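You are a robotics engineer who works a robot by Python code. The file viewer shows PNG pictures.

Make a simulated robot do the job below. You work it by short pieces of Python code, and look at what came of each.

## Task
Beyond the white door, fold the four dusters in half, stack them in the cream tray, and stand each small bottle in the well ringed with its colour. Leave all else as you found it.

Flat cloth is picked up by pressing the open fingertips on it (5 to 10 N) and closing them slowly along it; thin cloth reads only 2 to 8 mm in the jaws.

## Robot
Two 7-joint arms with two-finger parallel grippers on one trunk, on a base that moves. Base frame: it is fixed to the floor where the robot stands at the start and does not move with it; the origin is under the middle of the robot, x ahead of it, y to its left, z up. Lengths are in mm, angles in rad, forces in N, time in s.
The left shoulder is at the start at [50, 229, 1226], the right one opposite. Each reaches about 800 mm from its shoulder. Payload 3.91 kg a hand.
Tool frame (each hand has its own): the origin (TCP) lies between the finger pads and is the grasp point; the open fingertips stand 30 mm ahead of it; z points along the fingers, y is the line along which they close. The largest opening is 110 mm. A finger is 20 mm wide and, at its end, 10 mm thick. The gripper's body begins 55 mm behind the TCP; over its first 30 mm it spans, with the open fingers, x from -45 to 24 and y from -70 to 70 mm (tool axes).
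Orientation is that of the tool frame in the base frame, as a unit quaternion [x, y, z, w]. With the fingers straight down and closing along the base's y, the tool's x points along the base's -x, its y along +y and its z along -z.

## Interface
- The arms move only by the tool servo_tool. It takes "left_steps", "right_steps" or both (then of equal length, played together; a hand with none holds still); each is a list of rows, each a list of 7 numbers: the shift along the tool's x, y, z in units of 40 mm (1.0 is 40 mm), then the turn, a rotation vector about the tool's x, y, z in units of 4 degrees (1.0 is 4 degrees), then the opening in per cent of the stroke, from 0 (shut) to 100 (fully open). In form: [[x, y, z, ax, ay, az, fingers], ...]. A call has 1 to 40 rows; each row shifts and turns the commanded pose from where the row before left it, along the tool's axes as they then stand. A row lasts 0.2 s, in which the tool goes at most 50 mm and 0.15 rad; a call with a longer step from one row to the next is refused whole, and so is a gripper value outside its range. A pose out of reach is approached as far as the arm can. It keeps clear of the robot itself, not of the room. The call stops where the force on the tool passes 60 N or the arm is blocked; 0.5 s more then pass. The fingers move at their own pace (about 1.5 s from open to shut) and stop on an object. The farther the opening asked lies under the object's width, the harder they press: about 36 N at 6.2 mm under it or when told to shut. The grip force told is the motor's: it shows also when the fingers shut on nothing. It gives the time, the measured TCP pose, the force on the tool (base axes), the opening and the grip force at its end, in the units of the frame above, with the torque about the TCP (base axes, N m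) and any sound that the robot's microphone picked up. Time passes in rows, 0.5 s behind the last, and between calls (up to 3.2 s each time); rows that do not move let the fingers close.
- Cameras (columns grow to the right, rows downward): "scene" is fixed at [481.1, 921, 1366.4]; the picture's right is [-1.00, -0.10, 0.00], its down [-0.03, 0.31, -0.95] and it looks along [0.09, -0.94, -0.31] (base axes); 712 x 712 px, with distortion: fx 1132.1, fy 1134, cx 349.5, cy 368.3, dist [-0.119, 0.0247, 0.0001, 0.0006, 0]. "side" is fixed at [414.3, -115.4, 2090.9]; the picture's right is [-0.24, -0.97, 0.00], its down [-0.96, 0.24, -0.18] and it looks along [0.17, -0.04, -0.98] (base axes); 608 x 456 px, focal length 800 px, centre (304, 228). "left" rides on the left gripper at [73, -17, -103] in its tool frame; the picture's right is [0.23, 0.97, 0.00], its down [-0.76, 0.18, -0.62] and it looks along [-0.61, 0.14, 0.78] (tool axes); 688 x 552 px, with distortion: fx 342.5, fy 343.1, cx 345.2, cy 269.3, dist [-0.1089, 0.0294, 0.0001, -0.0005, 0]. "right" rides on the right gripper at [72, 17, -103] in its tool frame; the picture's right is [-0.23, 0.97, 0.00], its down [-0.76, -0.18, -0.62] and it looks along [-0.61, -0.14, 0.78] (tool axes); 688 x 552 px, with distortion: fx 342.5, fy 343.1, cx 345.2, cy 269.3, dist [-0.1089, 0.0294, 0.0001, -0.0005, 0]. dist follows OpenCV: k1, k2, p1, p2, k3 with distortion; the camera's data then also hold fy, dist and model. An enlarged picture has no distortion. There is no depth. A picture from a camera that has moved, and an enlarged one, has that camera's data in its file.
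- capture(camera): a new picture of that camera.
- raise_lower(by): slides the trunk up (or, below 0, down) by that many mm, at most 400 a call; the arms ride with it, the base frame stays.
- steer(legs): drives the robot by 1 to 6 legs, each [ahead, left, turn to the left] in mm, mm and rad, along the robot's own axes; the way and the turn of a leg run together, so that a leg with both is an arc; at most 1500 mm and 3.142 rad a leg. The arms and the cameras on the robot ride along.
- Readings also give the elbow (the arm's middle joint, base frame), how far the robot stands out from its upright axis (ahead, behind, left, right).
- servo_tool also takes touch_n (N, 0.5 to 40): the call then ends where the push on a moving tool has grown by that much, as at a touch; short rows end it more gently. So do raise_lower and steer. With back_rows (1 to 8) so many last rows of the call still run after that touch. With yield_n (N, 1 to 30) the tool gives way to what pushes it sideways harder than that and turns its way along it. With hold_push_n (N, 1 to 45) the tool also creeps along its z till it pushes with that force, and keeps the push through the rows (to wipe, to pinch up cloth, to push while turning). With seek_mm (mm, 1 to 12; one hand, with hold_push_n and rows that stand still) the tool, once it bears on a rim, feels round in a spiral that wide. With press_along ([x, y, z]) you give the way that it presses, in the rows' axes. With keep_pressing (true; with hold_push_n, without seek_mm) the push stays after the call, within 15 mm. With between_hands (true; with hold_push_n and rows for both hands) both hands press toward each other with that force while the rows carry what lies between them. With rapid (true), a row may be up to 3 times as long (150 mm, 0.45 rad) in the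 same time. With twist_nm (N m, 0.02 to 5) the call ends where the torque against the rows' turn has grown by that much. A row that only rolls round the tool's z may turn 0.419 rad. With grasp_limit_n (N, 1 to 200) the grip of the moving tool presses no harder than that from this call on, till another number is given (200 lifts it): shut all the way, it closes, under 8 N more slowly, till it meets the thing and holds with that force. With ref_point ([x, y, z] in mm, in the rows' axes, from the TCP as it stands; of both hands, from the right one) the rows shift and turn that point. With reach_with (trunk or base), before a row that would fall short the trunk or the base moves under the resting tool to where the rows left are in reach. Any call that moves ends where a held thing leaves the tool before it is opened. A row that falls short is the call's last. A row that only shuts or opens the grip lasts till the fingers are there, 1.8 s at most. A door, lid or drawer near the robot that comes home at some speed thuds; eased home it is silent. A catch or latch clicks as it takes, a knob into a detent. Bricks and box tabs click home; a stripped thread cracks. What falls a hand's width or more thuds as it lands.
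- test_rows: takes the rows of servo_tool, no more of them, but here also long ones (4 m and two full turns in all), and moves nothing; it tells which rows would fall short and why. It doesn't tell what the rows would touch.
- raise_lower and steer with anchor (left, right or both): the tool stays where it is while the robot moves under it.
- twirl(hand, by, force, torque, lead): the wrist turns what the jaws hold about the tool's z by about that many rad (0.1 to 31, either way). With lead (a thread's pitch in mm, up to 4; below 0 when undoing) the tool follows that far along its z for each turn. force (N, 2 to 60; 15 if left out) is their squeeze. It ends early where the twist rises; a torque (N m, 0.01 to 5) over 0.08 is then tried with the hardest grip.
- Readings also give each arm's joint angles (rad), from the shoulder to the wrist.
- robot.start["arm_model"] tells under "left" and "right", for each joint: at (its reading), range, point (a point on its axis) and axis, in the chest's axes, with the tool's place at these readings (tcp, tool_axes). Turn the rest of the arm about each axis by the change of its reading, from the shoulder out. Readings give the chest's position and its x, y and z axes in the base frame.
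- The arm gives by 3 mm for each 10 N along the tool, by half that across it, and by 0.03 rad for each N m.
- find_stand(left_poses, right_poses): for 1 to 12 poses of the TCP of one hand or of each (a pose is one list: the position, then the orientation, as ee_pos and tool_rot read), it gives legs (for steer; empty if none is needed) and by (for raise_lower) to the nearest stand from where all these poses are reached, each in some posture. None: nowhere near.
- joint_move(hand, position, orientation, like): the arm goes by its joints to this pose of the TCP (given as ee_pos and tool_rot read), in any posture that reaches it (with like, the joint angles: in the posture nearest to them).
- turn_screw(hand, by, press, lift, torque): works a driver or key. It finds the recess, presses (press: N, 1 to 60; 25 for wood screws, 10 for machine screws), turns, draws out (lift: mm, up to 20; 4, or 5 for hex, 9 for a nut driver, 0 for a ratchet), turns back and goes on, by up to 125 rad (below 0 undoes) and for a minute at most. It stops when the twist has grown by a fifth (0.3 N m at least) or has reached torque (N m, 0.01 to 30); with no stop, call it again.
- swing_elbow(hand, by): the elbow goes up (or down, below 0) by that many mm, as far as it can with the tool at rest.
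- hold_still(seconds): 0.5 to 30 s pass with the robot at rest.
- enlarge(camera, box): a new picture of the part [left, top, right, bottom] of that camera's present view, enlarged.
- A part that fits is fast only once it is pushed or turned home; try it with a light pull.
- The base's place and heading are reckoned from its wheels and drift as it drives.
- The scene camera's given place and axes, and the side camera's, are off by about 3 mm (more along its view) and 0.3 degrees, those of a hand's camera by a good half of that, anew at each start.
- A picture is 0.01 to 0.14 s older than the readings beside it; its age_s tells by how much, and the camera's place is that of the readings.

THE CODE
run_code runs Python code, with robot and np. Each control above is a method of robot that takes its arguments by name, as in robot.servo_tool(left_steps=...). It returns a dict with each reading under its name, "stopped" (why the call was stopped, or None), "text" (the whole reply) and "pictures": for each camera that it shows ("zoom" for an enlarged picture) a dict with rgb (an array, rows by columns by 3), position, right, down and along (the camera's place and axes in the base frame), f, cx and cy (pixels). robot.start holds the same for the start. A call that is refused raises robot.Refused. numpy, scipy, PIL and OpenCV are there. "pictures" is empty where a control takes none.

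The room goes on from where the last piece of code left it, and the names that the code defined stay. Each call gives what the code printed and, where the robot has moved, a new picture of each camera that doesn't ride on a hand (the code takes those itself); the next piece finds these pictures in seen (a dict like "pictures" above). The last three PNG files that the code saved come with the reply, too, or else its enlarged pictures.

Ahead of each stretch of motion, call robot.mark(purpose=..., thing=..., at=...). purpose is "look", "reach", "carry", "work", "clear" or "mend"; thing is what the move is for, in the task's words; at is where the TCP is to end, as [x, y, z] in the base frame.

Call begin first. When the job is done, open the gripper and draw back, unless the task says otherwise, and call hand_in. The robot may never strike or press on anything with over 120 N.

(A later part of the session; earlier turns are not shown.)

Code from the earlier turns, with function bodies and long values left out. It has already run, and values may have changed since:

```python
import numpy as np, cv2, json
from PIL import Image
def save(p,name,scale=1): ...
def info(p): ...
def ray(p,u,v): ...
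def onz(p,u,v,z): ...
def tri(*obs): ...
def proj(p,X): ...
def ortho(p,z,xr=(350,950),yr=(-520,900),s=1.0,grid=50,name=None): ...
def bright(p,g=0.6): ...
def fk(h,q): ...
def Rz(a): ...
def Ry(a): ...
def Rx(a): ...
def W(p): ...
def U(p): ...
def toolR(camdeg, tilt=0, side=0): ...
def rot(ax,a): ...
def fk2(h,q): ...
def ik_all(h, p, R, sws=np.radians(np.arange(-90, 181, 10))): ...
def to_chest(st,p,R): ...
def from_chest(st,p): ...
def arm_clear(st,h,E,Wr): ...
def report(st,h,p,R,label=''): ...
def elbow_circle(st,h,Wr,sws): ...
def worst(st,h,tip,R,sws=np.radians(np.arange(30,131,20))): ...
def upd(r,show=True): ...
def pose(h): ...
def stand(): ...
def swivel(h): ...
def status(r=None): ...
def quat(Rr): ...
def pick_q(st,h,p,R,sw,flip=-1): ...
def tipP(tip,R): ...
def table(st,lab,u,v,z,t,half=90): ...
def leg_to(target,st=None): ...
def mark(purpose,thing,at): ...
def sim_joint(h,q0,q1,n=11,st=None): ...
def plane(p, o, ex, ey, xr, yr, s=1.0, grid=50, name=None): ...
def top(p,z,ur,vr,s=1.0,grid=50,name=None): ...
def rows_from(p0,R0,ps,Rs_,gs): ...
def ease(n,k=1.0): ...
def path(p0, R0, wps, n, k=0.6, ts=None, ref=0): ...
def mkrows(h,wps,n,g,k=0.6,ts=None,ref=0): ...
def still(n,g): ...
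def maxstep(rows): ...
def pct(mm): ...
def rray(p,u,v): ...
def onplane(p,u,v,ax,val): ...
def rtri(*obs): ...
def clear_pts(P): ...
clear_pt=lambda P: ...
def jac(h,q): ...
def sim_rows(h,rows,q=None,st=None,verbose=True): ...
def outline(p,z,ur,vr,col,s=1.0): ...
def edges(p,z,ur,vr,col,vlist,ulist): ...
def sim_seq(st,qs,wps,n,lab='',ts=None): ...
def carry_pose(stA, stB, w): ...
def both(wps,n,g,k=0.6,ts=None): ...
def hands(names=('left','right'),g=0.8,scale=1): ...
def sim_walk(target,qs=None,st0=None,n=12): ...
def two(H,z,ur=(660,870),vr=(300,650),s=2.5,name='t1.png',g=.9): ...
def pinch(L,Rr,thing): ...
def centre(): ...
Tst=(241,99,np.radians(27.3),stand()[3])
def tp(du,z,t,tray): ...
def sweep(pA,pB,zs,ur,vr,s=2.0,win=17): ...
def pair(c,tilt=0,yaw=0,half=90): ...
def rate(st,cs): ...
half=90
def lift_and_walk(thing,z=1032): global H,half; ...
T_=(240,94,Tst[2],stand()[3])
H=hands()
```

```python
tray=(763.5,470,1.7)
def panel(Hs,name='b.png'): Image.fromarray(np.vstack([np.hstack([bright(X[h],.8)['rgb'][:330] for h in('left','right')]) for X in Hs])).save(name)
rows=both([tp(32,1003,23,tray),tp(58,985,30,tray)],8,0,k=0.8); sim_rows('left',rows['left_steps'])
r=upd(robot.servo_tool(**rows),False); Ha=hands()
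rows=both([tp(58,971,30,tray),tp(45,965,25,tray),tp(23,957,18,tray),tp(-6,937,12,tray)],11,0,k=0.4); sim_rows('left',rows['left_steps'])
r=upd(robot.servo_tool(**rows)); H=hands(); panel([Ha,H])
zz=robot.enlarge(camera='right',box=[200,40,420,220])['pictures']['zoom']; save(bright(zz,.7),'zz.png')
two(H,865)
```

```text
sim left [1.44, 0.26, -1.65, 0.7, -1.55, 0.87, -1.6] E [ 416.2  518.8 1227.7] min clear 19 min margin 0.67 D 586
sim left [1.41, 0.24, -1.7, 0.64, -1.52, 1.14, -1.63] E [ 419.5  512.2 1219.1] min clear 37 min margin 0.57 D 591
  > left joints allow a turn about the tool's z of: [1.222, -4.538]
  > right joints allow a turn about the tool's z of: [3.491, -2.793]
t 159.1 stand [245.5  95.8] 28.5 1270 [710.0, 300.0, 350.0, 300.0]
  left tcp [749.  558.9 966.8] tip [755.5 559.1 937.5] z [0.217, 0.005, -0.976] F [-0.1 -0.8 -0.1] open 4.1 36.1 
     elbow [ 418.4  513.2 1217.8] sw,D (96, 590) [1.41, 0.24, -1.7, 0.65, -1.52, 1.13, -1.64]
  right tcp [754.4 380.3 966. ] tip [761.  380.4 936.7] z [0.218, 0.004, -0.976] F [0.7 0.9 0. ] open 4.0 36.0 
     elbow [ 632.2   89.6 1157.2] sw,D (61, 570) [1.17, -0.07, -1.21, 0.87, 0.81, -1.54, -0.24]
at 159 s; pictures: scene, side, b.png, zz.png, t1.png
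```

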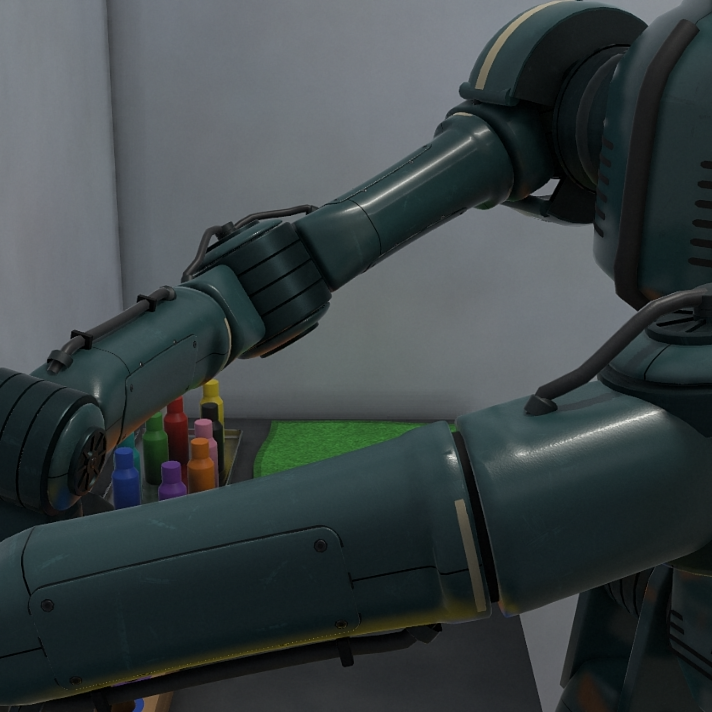

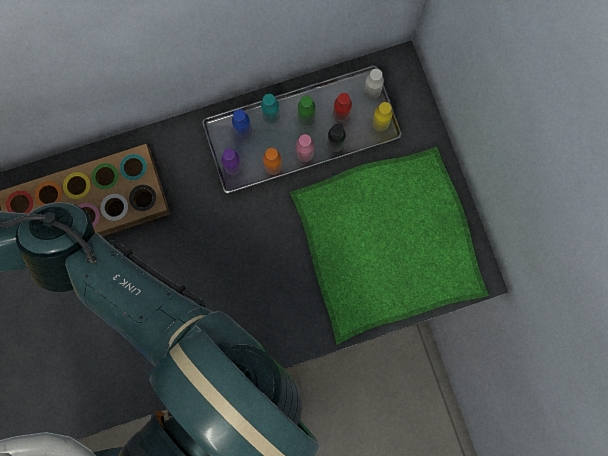

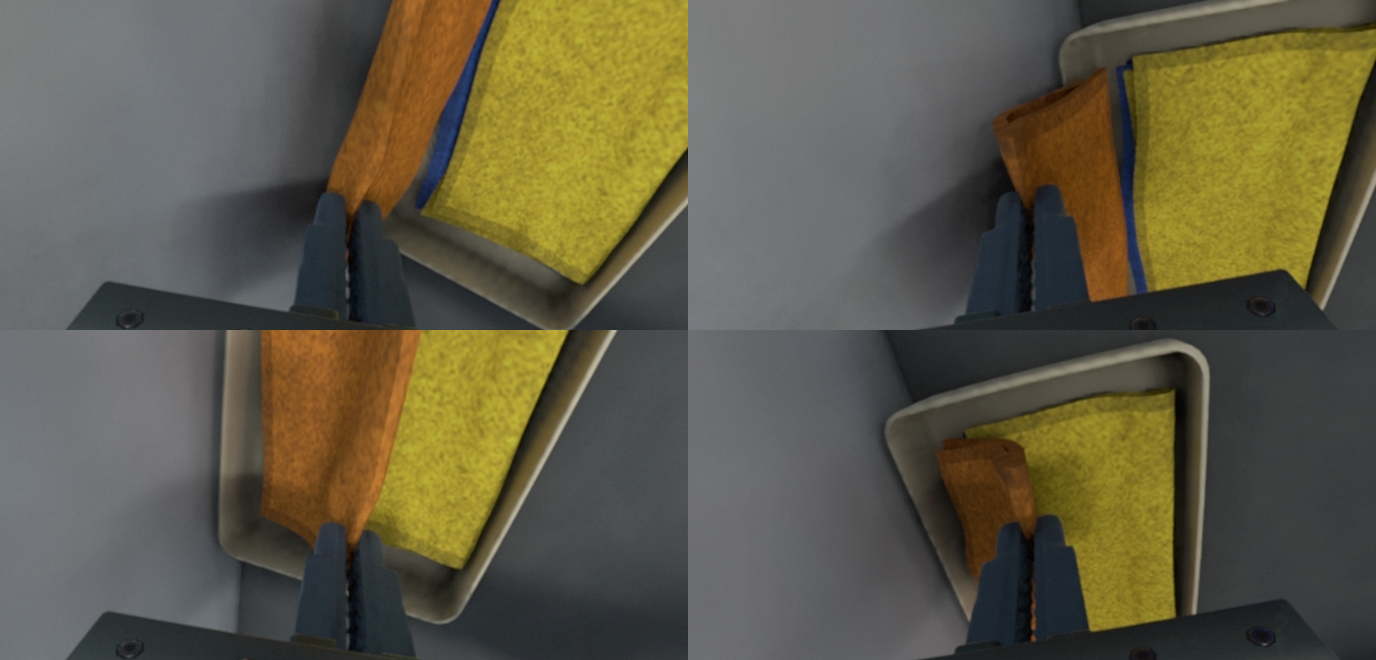

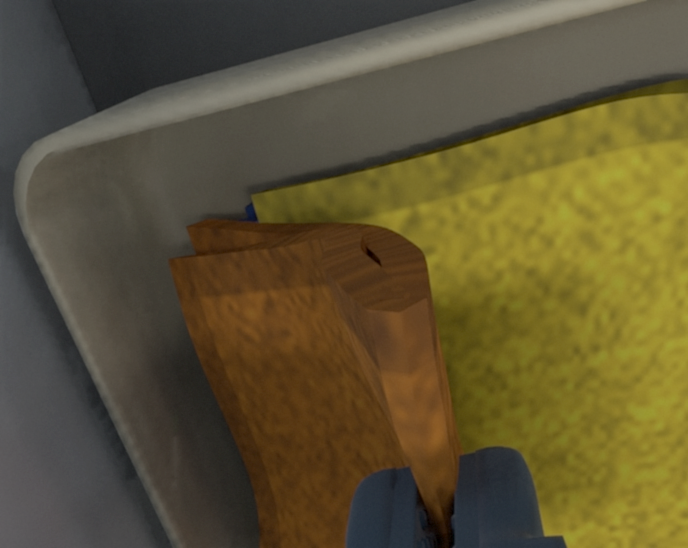

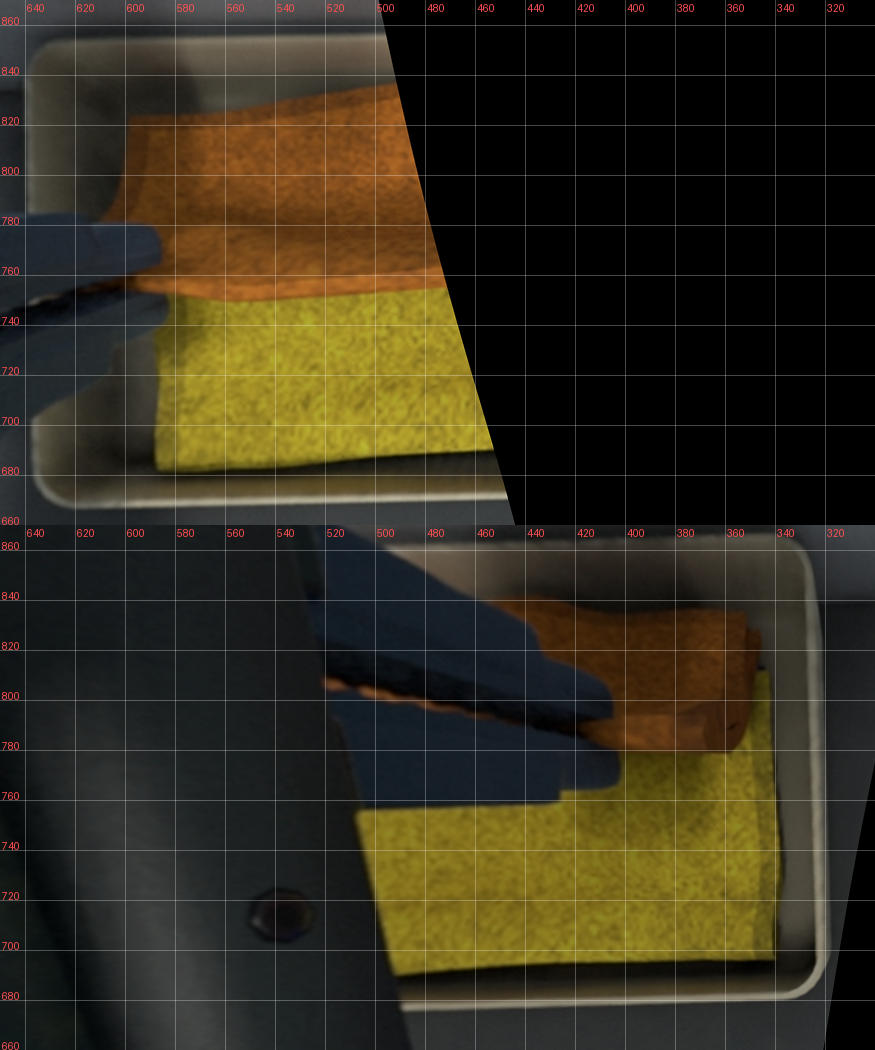

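```python
def finish(tray,zend,thing,du=-49):
    global H
    rows=both([tp(-30,zend+31,9,tray),tp(du,zend,7,tray)],8,0,k=0.4); sim_rows('left',rows['left_steps'])
    r=upd(robot.servo_tool(**rows)); Ha=hands()
    mark('clear',thing,(720,558,zend+60))
    rows=both([tp(du+6,zend+1,6,tray)],3,[pct(14),pct(24),pct(34)],k=0)
    rows={k:v+still(1,pct(34)) for k,v in rows.items()}
    r=upd(robot.servo_tool(**rows),False)
    r=upd(robot.servo_tool(**both([tp(du+5,zend+31,5,tray)],4,pct(34)))); H=hands(); panel([Ha,H])
tray=(763.5,467.5,1.7)
finish(tray,876,'orange duster'); two(H,868)
```

```text
sim left [1.32, 0.29, -1.74, 0.73, -1.54, 1.11, -1.59] E [ 403.5  522.4 1193.3] min clear 22 min margin 0.63 D 584
  > left joints allow a turn about the tool's z of: [1.396, -4.538]
  > right joints allow a turn about the tool's z of: [3.491, -2.793]
t 162.1 stand [245.5  95.8] 28.5 1270 [680.0, 300.0, 360.0, 300.0]
  left tcp [707.1 556.8 906.1] tip [710.4 556.9 876.3] z [0.11, 0.006, -0.994] F [ 0.1 -0.5  0.5] open 4.1 36.1 
     elbow [ 404.   522.4 1194. ] sw,D (99, 584) [1.32, 0.29, -1.74, 0.72, -1.55, 1.12, -1.59]
  right tcp [713.8 378.9 906.7] tip [717.2 379.  876.9] z [0.116, 0.006, -0.993] F [0.3 0.5 0.6] open 4.0 35.9 
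     elbow [ 615.2   89.1 1126. ] sw,D (57, 572) [1.06, -0.09, -1.21, 0.85, 0.82, -1.48, -0.23]
  > left joints allow a turn about the tool's z of: [1.396, -4.538]
  > right joints allow a turn about the tool's z of: [3.491, -2.793]
t 164.3 stand [245.5  95.8] 28.5 1271 [690.0, 300.0, 360.0, 300.0]
  left tcp [713.6 556.7 937.8] tip [716.3 556.7 907.9] z [0.09, 0.001, -0.996] F [-0.2  0.2  0.1] open 34.6 0.1 
     elbow [ 409.1  521.1 1209.1] sw,D (98, 585) [1.38, 0.28, -1.73, 0.72, -1.53, 1.2, -1.59]
  right tcp [720.3 377.9 936.9] tip [723.  378.1 907. ] z [0.089, 0.005, -0.996] F [0.  0.1 0.5] open 33.7 0.0 
     elbow [ 624.9   87.3 1140.9] sw,D (59, 569) [1.11, -0.07, -1.2, 0.88, 0.89, -1.54, -0.24]
at 164 s; pictures: scene, side, right.png, b.png, t1.png
```

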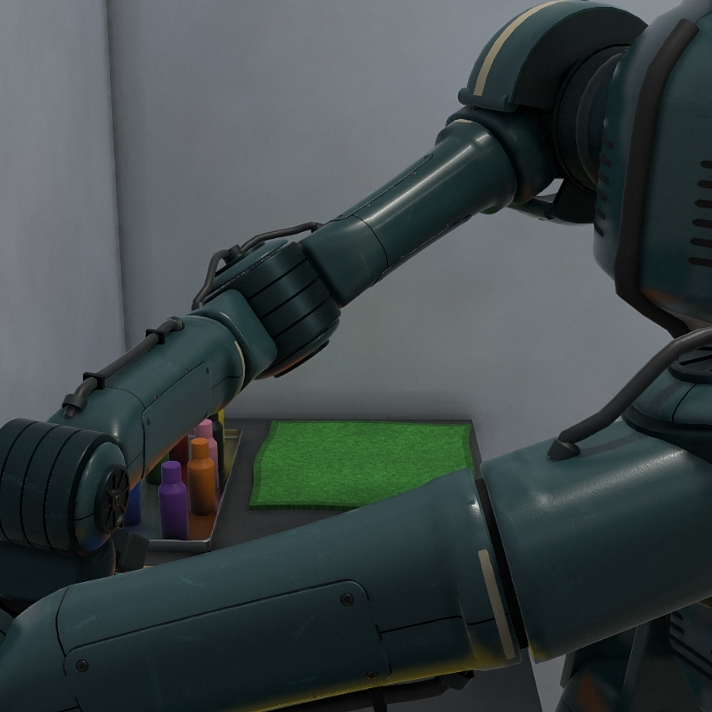

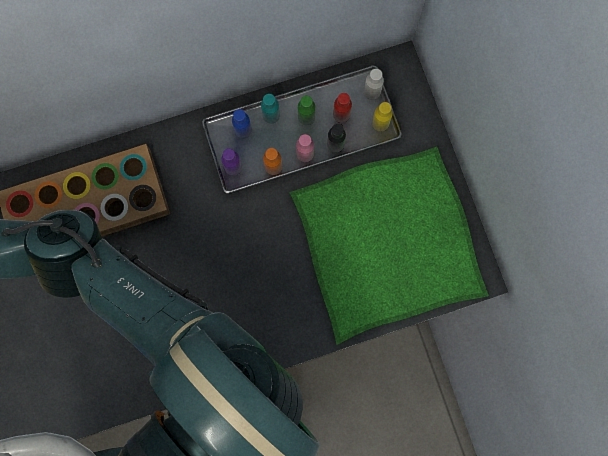

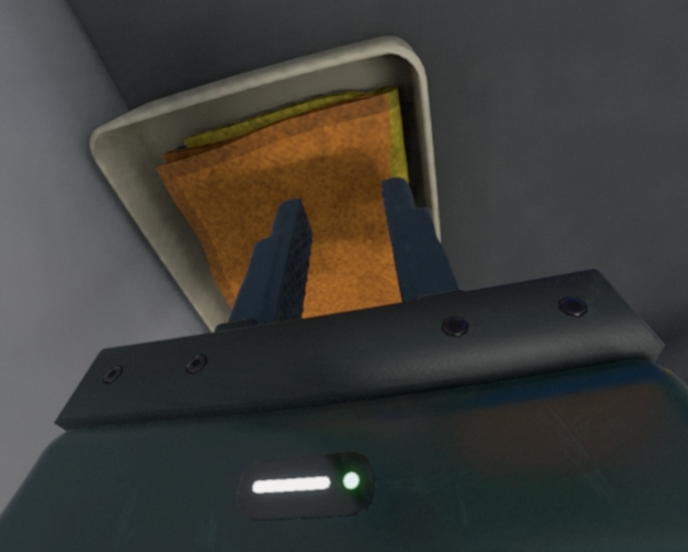

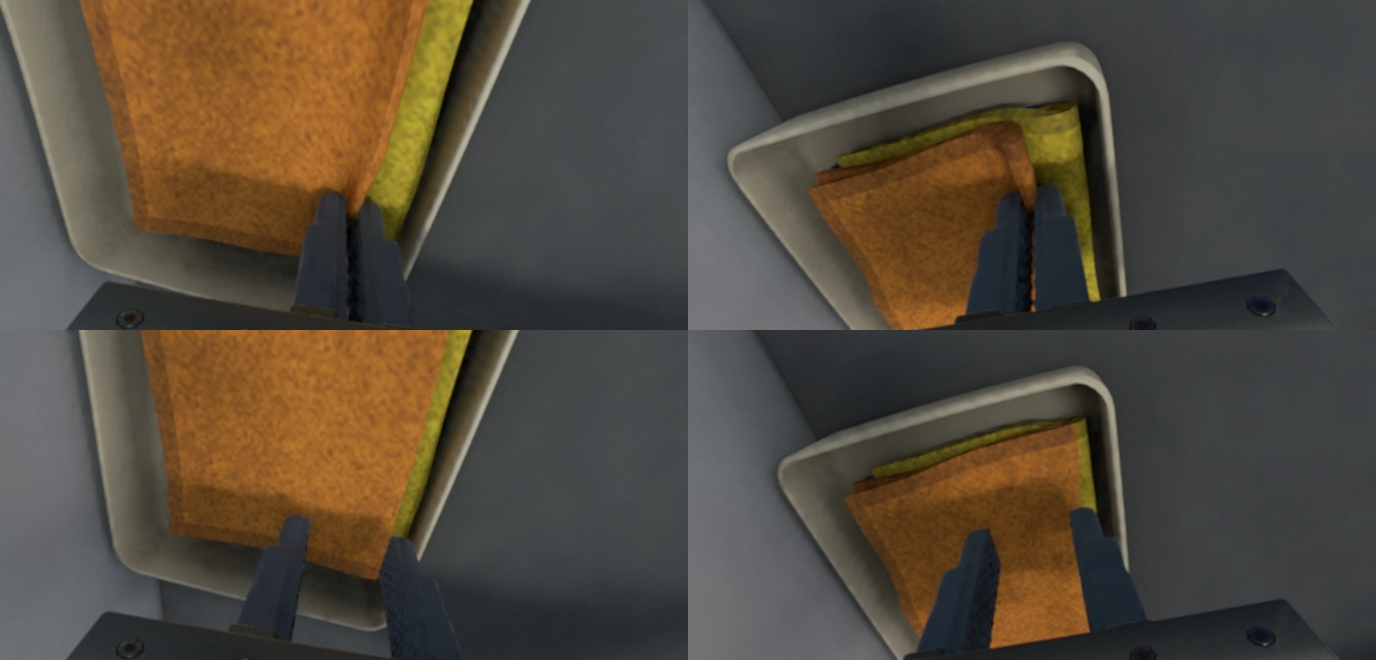

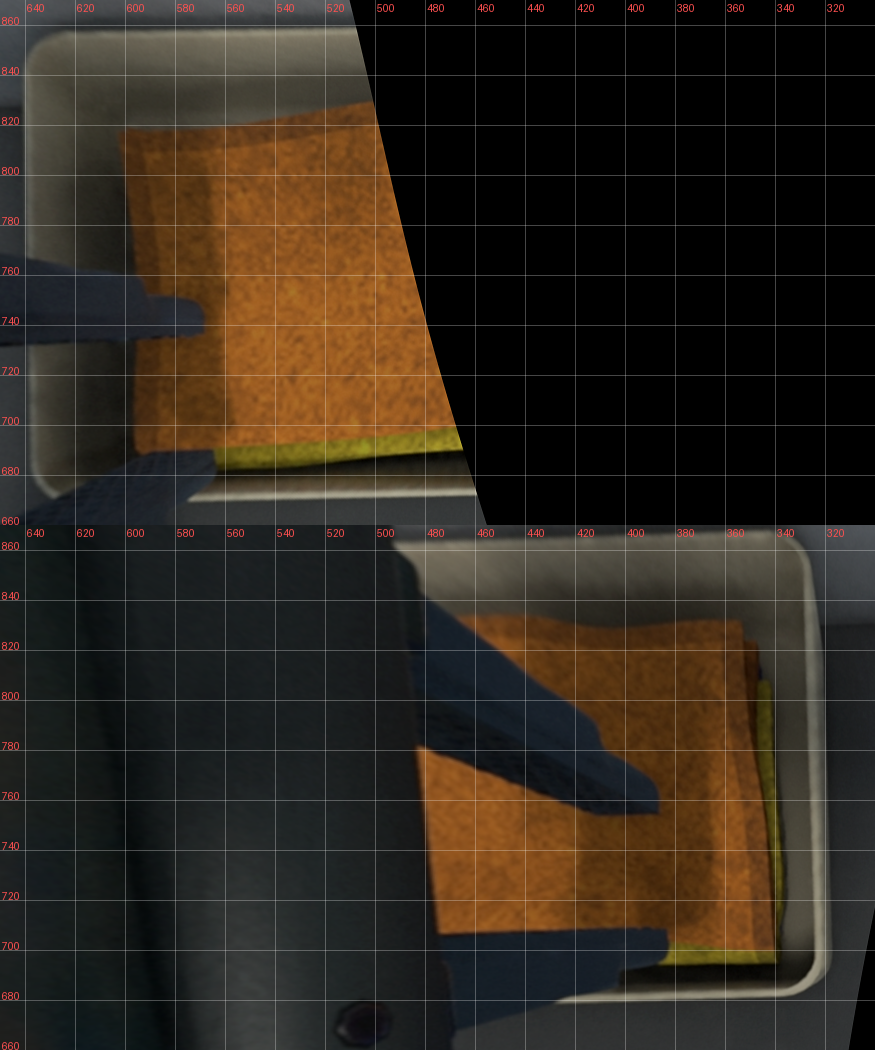

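```python
half=90
mark('clear','orange duster',(715,558,980))
r=upd(robot.servo_tool(**both([tp(-45,950,3,tray)],4,pct(50))),False)
PG=(55,35,np.radians(-3.5),stand()[3]); sim_walk(PG)
mark('reach','green duster',(551,-234,872))
r=upd(robot.steer(legs=[leg_to(PG)]),False)
Rv=toolR(-90,0)
rowsL=mkrows('left',[((565,165,920),Rv)],12,pct(50),ref=30)
rowsR=mkrows('right',[((560,-170,925),toolR(-97,1)),((552,-233,880),Rv)],12,pct(100),ref=30)
for h,x in(('left',rowsL),('right',rowsR)): print(maxstep(x)); sim_rows(h,x)
r=upd(robot.servo_tool(left_steps=rowsL,right_steps=rowsR)); H=hands(('right',))
top(bright(H['right'],.9),843,(400,720),(-400,-100),1.8,grid=20,name='t1.png')
```

```text
walk [-201.9  -18.2   -0.6] min clear, max u of body {'left': [32, 809], 'right': [90, 788]}
(np.float64(15.1), np.float64(0.06))
sim left [1.46, 0.61, -1.82, 1.53, -1.66, 1.25, -0.53] E [ 403.8  398.2 1236.4] min clear 111 min margin 0.7 D 467
(np.float64(28.0), np.float64(0.066))
sim right [0.96, 0.62, -1.14, 1.37, 1.09, -1.51, -1.0] E [ 289.7 -378.8 1127. ] min clear 56 min margin 0.32 D 497
  > left joints allow a turn about the tool's z of: [2.443, -3.491]
  > right joints allow a turn about the tool's z of: [4.887, -2.094]
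t 171.1 stand [54.9 37.9] -5.3 1271 [580.0, 300.0, 460.0, 470.0]
  left tcp [565.  164.4 949.8] tip [565.1 164.5 919.8] z [0.003, 0.003, -1.0] F [-0.1  0.   0. ] open 50.6 0.2 
     elbow [ 401.1  398.5 1233.1] sw,D (99, 468) [1.45, 0.61, -1.81, 1.52, -1.67, 1.26, -0.54]
  right tcp [ 551.9 -232.6  910.6] tip [ 551.8 -232.5  880.6] z [-0.004, 0.004, -1.0] F [-0.2  0.2  0.8] open 99.4 0.1 
     elbow [ 289.8 -377.3 1126.1] sw,D (70, 500) [0.96, 0.61, -1.14, 1.36, 1.09, -1.52, -1.01]
at 171 s; pictures: scene, side, right.png, t1.png
```

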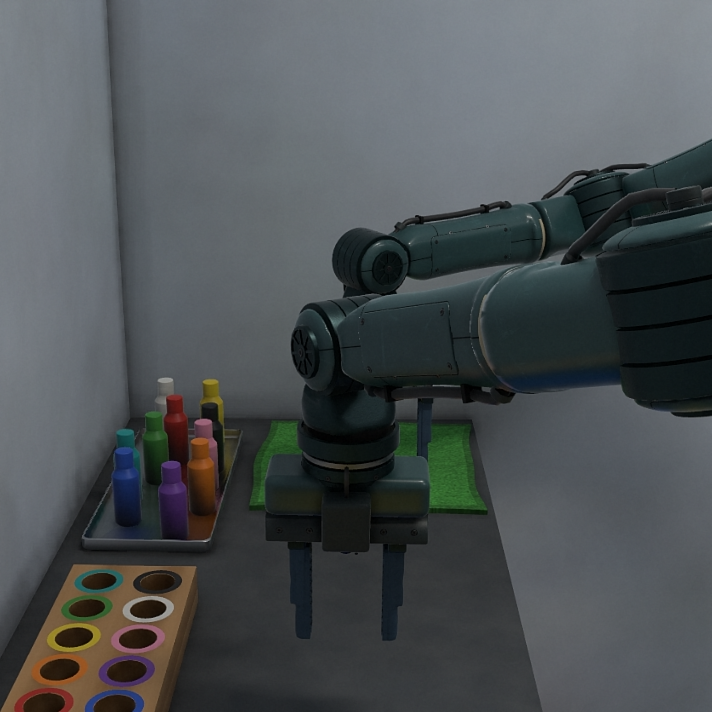

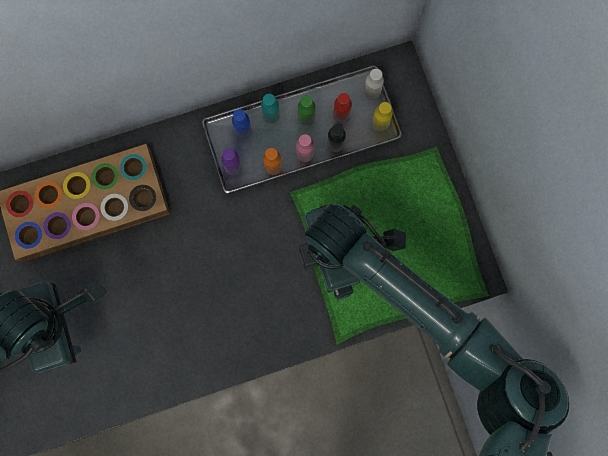

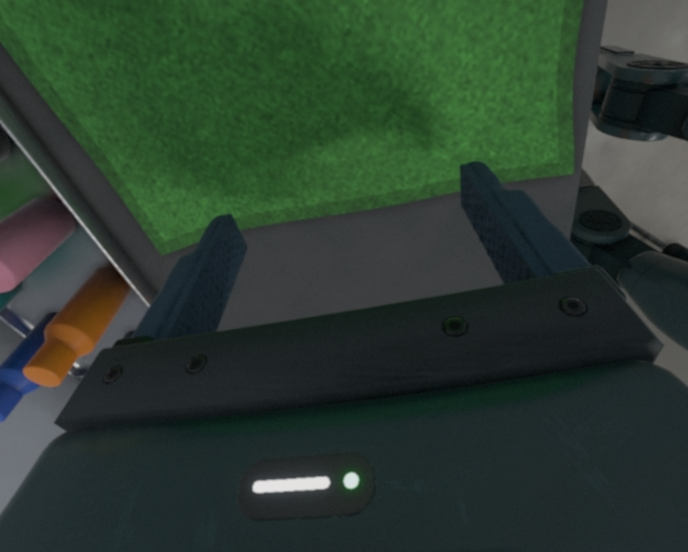

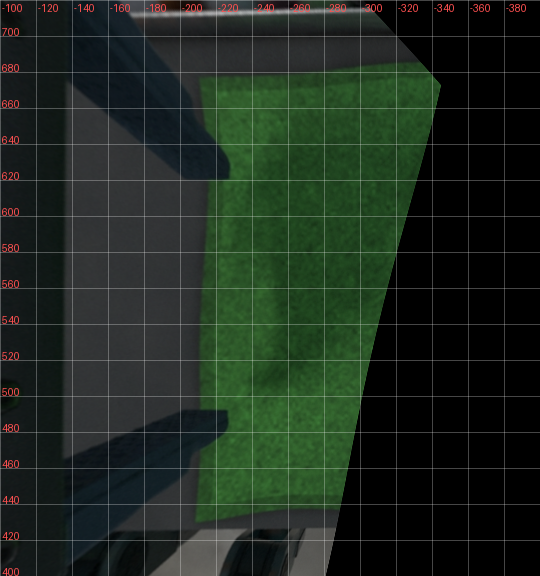

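```python
Rv=toolR(-89.2,0)
r=upd(robot.servo_tool(right_steps=mkrows('right',[((554,-239,846),Rv)],4,pct(100),ref=30)),False)
mark('work','green duster',(551,-17,872))
p0,R0=pose('right')
ps,Rs_=path(p0,Rv,[(p0+[-3,222,0],Rv)],14,k=0.5)
r=upd(robot.servo_tool(right_steps=still(5,pct(100))+rows_from(p0,Rv,ps,Rs_,[pct(100)]*14),hold_push_n=5))
mark('reach','green duster',(553,-206,872))
p0,R0=pose('right'); tip=p0+30*R0[:,2]
rowsR=mkrows('right',[(tip+[0,-6,24],Rv),((554,-160,897),Rv),((554,-206,888),Rv)],10,[pct(100)]*2+[pct(50)]*8,ref=30)
rowsL=mkrows('left',[((564,163,918),Rv),((553,25,897),Rv),((552,-24,888),Rv)],10,pct(50),ref=30,ts=[0,0.15,0.8,1])
sim_rows('left',rowsL);sim_rows('right',rowsR)
t=robot.test_rows(left_steps=rowsL,right_steps=rowsR); print(t['text'])
r=upd(robot.servo_tool(left_steps=rowsL,right_steps=rowsR)); H=hands()
two(H,843,(400,700),(-280,60),1.8)
```

```text
> right joints allow a turn about the tool's z of: [4.363, -2.269]
t 176.5 stand [54.4 37.5] -5.3 1271 [570.0, 300.0, 460.0, 310.0]
  left tcp [565.2 163.9 950.3] tip [565.3 163.9 920.3] z [0.003, 0.003, -1.0] F [-0.2  0.2  0.1] open 50.6 0.0 
     elbow [ 400.9  398.2 1234.1] sw,D (99, 468) [1.45, 0.61, -1.81, 1.52, -1.66, 1.26, -0.54]
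  right tcp [551.3 -19.6 870.5] tip [551.5 -19.9 840.5] z [0.007, -0.01, -1.0] F [-0.4 -5.3  4.6] open 99.2 0.1 
     elbow [ 337.8 -227.7 1095.1] sw,D (59, 541) [0.95, 0.1, -1.24, 1.1, 0.89, -1.5, -0.75]
sim left [1.35, 0.06, -1.79, 1.12, -1.67, 1.27, -0.37] E [ 426.2  231.9 1199.6] min clear 126 min margin 0.46 D 538
sim right [0.95, 0.56, -1.1, 1.37, 1.04, -1.57, -0.98] E [ 295.7 -364.1 1119.9] min clear 70 min margin 0.4 D 497
every row is in reach
  > left joints allow a turn about the tool's z of: [2.618, -3.316]
  > right joints allow a turn about the tool's z of: [4.887, -2.094]
t 178.9 stand [54.9 38. ] -5.3 1271 [580.0, 300.0, 300.0, 450.0]
  left tcp [553.1 -23.5 918.2] tip [553.1 -23.4 888.2] z [-0.001, 0.001, -1.0] F [-0.4  0.2 -0.3] open 50.6 0.0 
     elbow [ 426.   231.7 1201. ] sw,D (95, 539) [1.36, 0.05, -1.8, 1.1, -1.66, 1.26, -0.37]
  right tcp [ 553.9 -203.4  915.1] tip [ 553.8 -203.2  885.1] z [-0.003, 0.006, -1.0] F [0.4 0.3 0.7] open 49.9 0.1 
     elbow [ 297.3 -360.2 1116. ] sw,D (65, 499) [0.94, 0.55, -1.09, 1.37, 1.03, -1.57, -0.98]
at 179 s; pictures: scene, side, left.png, right.png, t1.png
```

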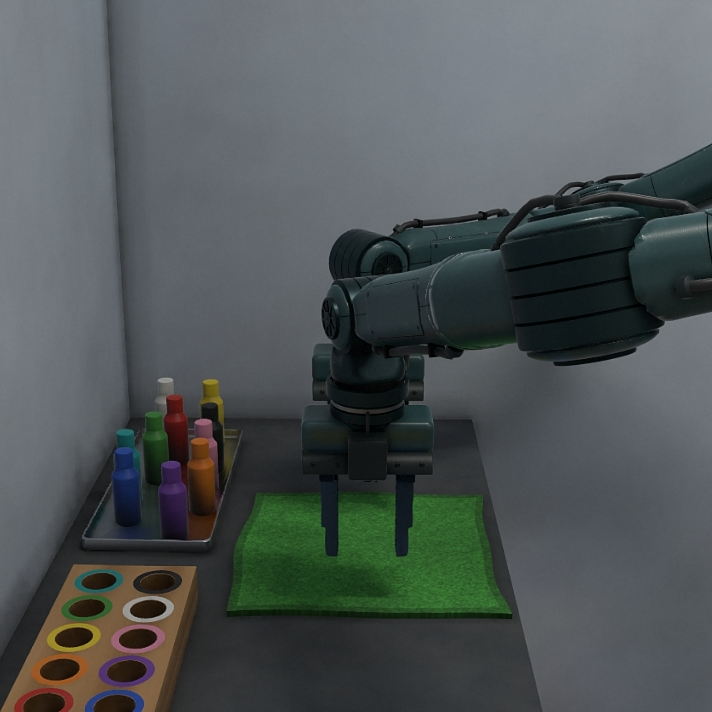

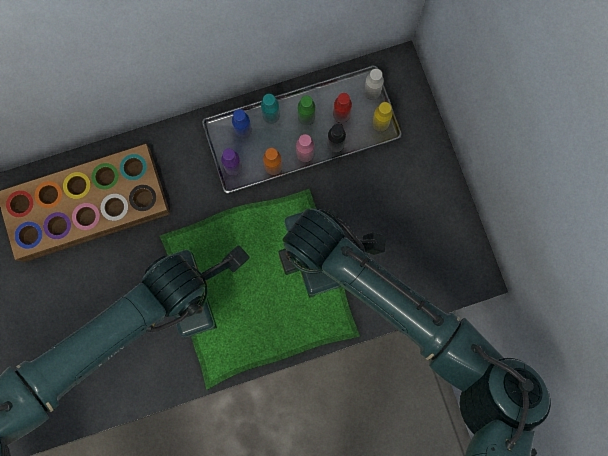

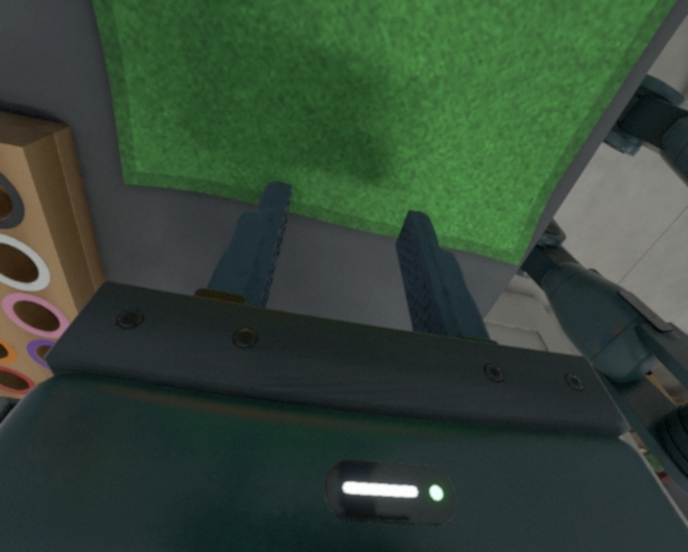

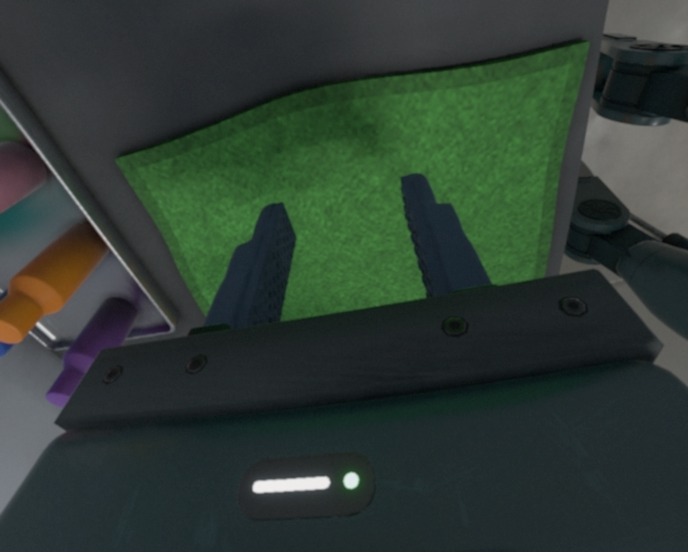

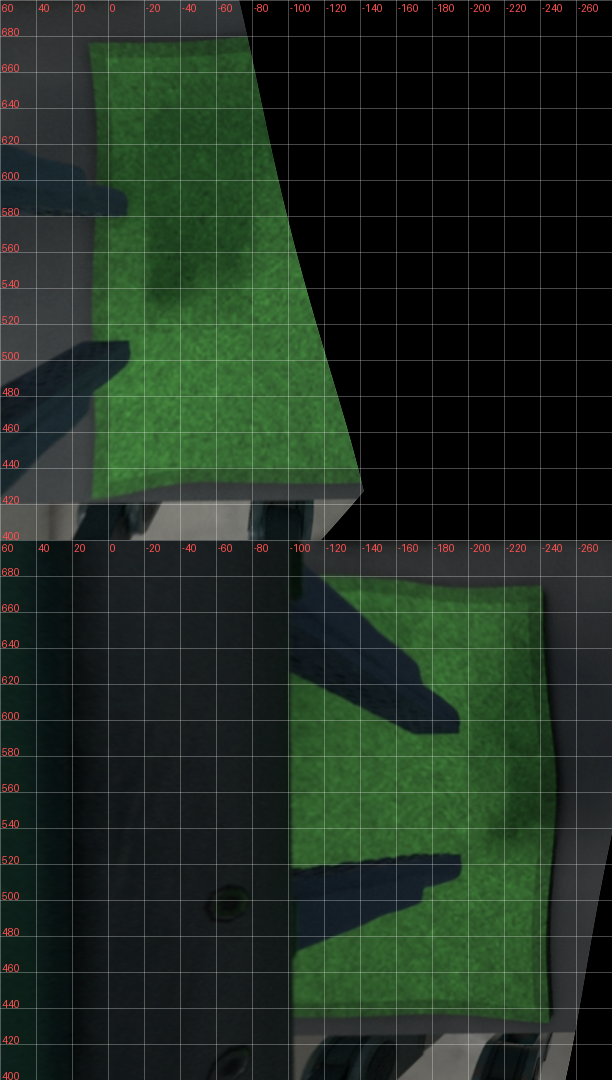

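```python
r=pinch((553.5,-27.5),(558.5,-207.5),'green duster'); Hg=hands()
two(Hg,843,(400,700),(-280,60),1.5)
if 2<r['left_opening']<9 and 2<r['right_opening']<9:
    r=lift_and_walk('green duster',1036); panel([Hg,H]); two(Hg,843,(400,700),(-280,60),1.5)
```

```text
> left joints allow a turn about the tool's z of: [2.443, -3.491]
  > right joints allow a turn about the tool's z of: [4.887, -1.92]
t 188.4 stand [54.  38.2] -5.3 1271 [580.0, 300.0, 300.0, 440.0]
  left tcp [553.4 -28.1 872.2] tip [553.5 -28.2 842.2] z [0.004, -0.002, -1.0] F [-0.3  0.   6.7] open 4.1 36.0 
     elbow [ 416.7  214.3 1173.9] sw,D (95, 557) [1.27, -0.0, -1.83, 0.97, -1.69, 1.19, -0.42]
  right tcp [ 560.1 -207.2  870.3] tip [ 560.3 -207.1  840.3] z [0.004, 0.004, -1.0] F [1.1 0.8 7.6] open 7.4 19.6 
     elbow [ 296.3 -346.6 1103.1] sw,D (66, 521) [0.9, 0.5, -1.11, 1.24, 1.0, -1.46, -1.06]
[ 743.   142.2 1036. ] [ 650.6  -11.2 1036. ]
sim left [1.55, 0.33, -1.63, 0.8, -1.55, 1.25, -1.55] E [ 431.   314.  1263.9] min clear 105 min margin 0.41 D 577
sim right [1.29, -0.06, -1.1, 0.96, 0.8, -1.72, -0.27] E [ 383.8 -185.4 1194.8] min clear 70 min margin 0.23 D 559
walk [197.8  24.3   0.6] min clear, max u of body {'left': [20, 840], 'right': [86, 817]}
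  > left joints allow a turn about the tool's z of: [1.396, -4.538]
  > right joints allow a turn about the tool's z of: [3.665, -2.793]
t 192.3 stand [55.  37.9] -5.3 1271 [720.0, 300.0, 370.0, 300.0]
  left tcp [ 736.1  146.9 1059.5] tip [ 742.6  142.8 1030.5] z [0.218, -0.138, -0.966] F [-0.9 -1.1 -0.2] open 4.1 36.4 
     elbow [ 430.4  315.8 1260.9] sw,D (92, 576) [1.54, 0.33, -1.61, 0.8, -1.56, 1.25, -1.55]
  right tcp [ 643.4   -7.  1060.5] tip [ 650.   -11.1 1031.5] z [0.22, -0.134, -0.966] F [1.  1.1 0.6] open 4.5 36.2 
     elbow [ 384.7 -182.3 1190. ] sw,D (57, 560) [1.27, -0.07, -1.08, 0.96, 0.77, -1.72, -0.27]
at 193 s; pictures: scene, side, right.png, b.png, t1.png
```

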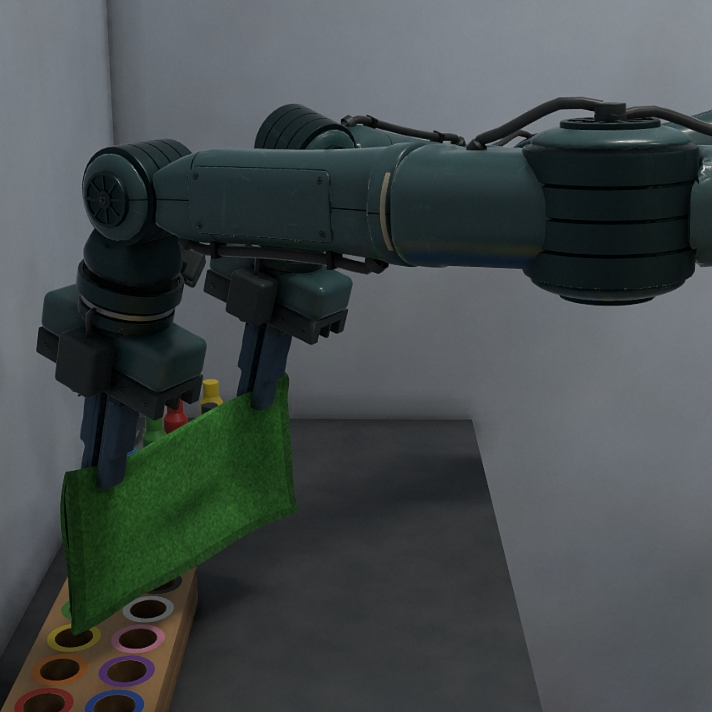

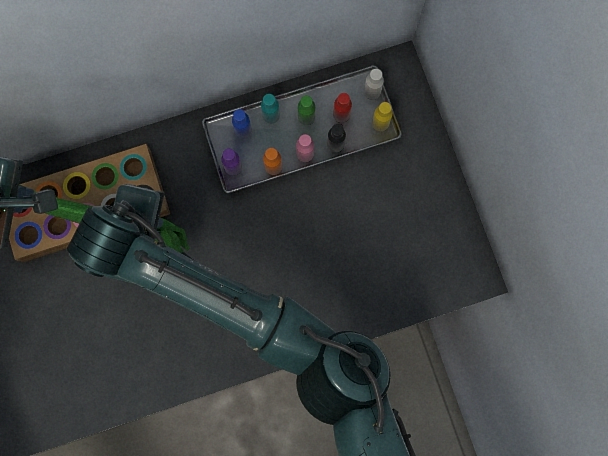

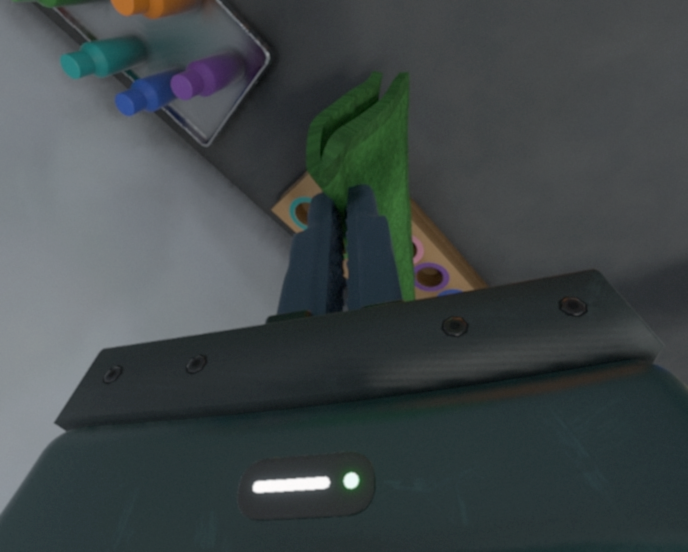

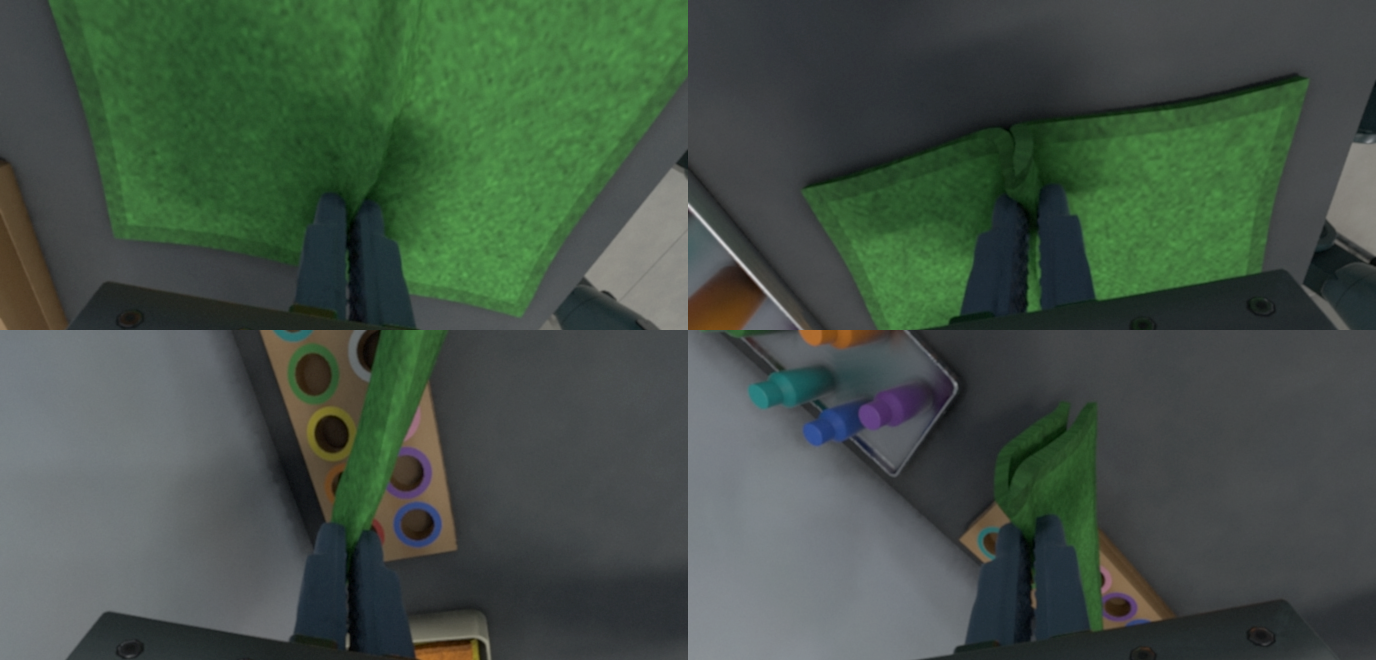

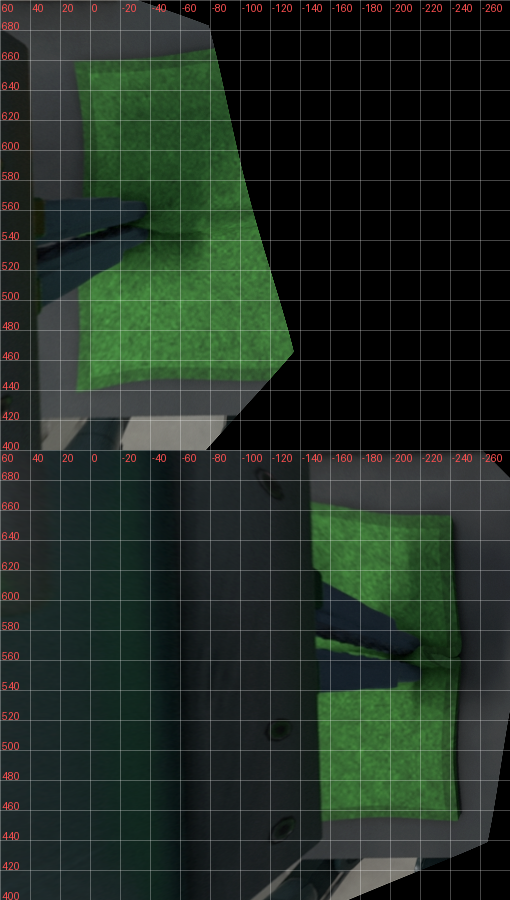

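```python
z=stand()[3]; M=(130,62,np.radians(19),z); T_=(238,94,np.radians(26.0),z)
sim_walk(M); sim_walk((240,94,np.radians(27.5),z),st0=M)
mark('carry','green duster',(716,558,915))
r=upd(robot.steer(legs=[leg_to(M),leg_to(T_,M)])); H=hands()
two(H,887)
```

```text
walk [77.9 15.1  0.4] min clear, max u of body {'left': [59, 809], 'right': [161, 748]}
walk [113.8 -14.    0.1] min clear, max u of body {'left': [24, 810], 'right': [89, 814]}
t 195.9 stand [238.2  96.2] 27.0 1271 [720.0, 300.0, 370.0, 300.0]
  left tcp [ 757.3  549.9 1060. ] tip [ 765.  550. 1031.] z [0.258, 0.003, -0.966] F [-0.4 -2.3  0.1] open 4.1 35.8 
     elbow [ 408.7  531.  1261.1] sw,D (92, 576) [1.54, 0.33, -1.62, 0.8, -1.56, 1.25, -1.55]
  right tcp [ 760.9  369.7 1060.7] tip [ 768.7  369.8 1031.7] z [0.261, 0.005, -0.965] F [0.1 2.5 0.2] open 4.3 36.5 
     elbow [ 634.7   83.3 1189.1] sw,D (57, 558) [1.27, -0.07, -1.08, 0.96, 0.77, -1.72, -0.26]
at 197 s; pictures: scene, side, left.png, right.png, t1.png
```

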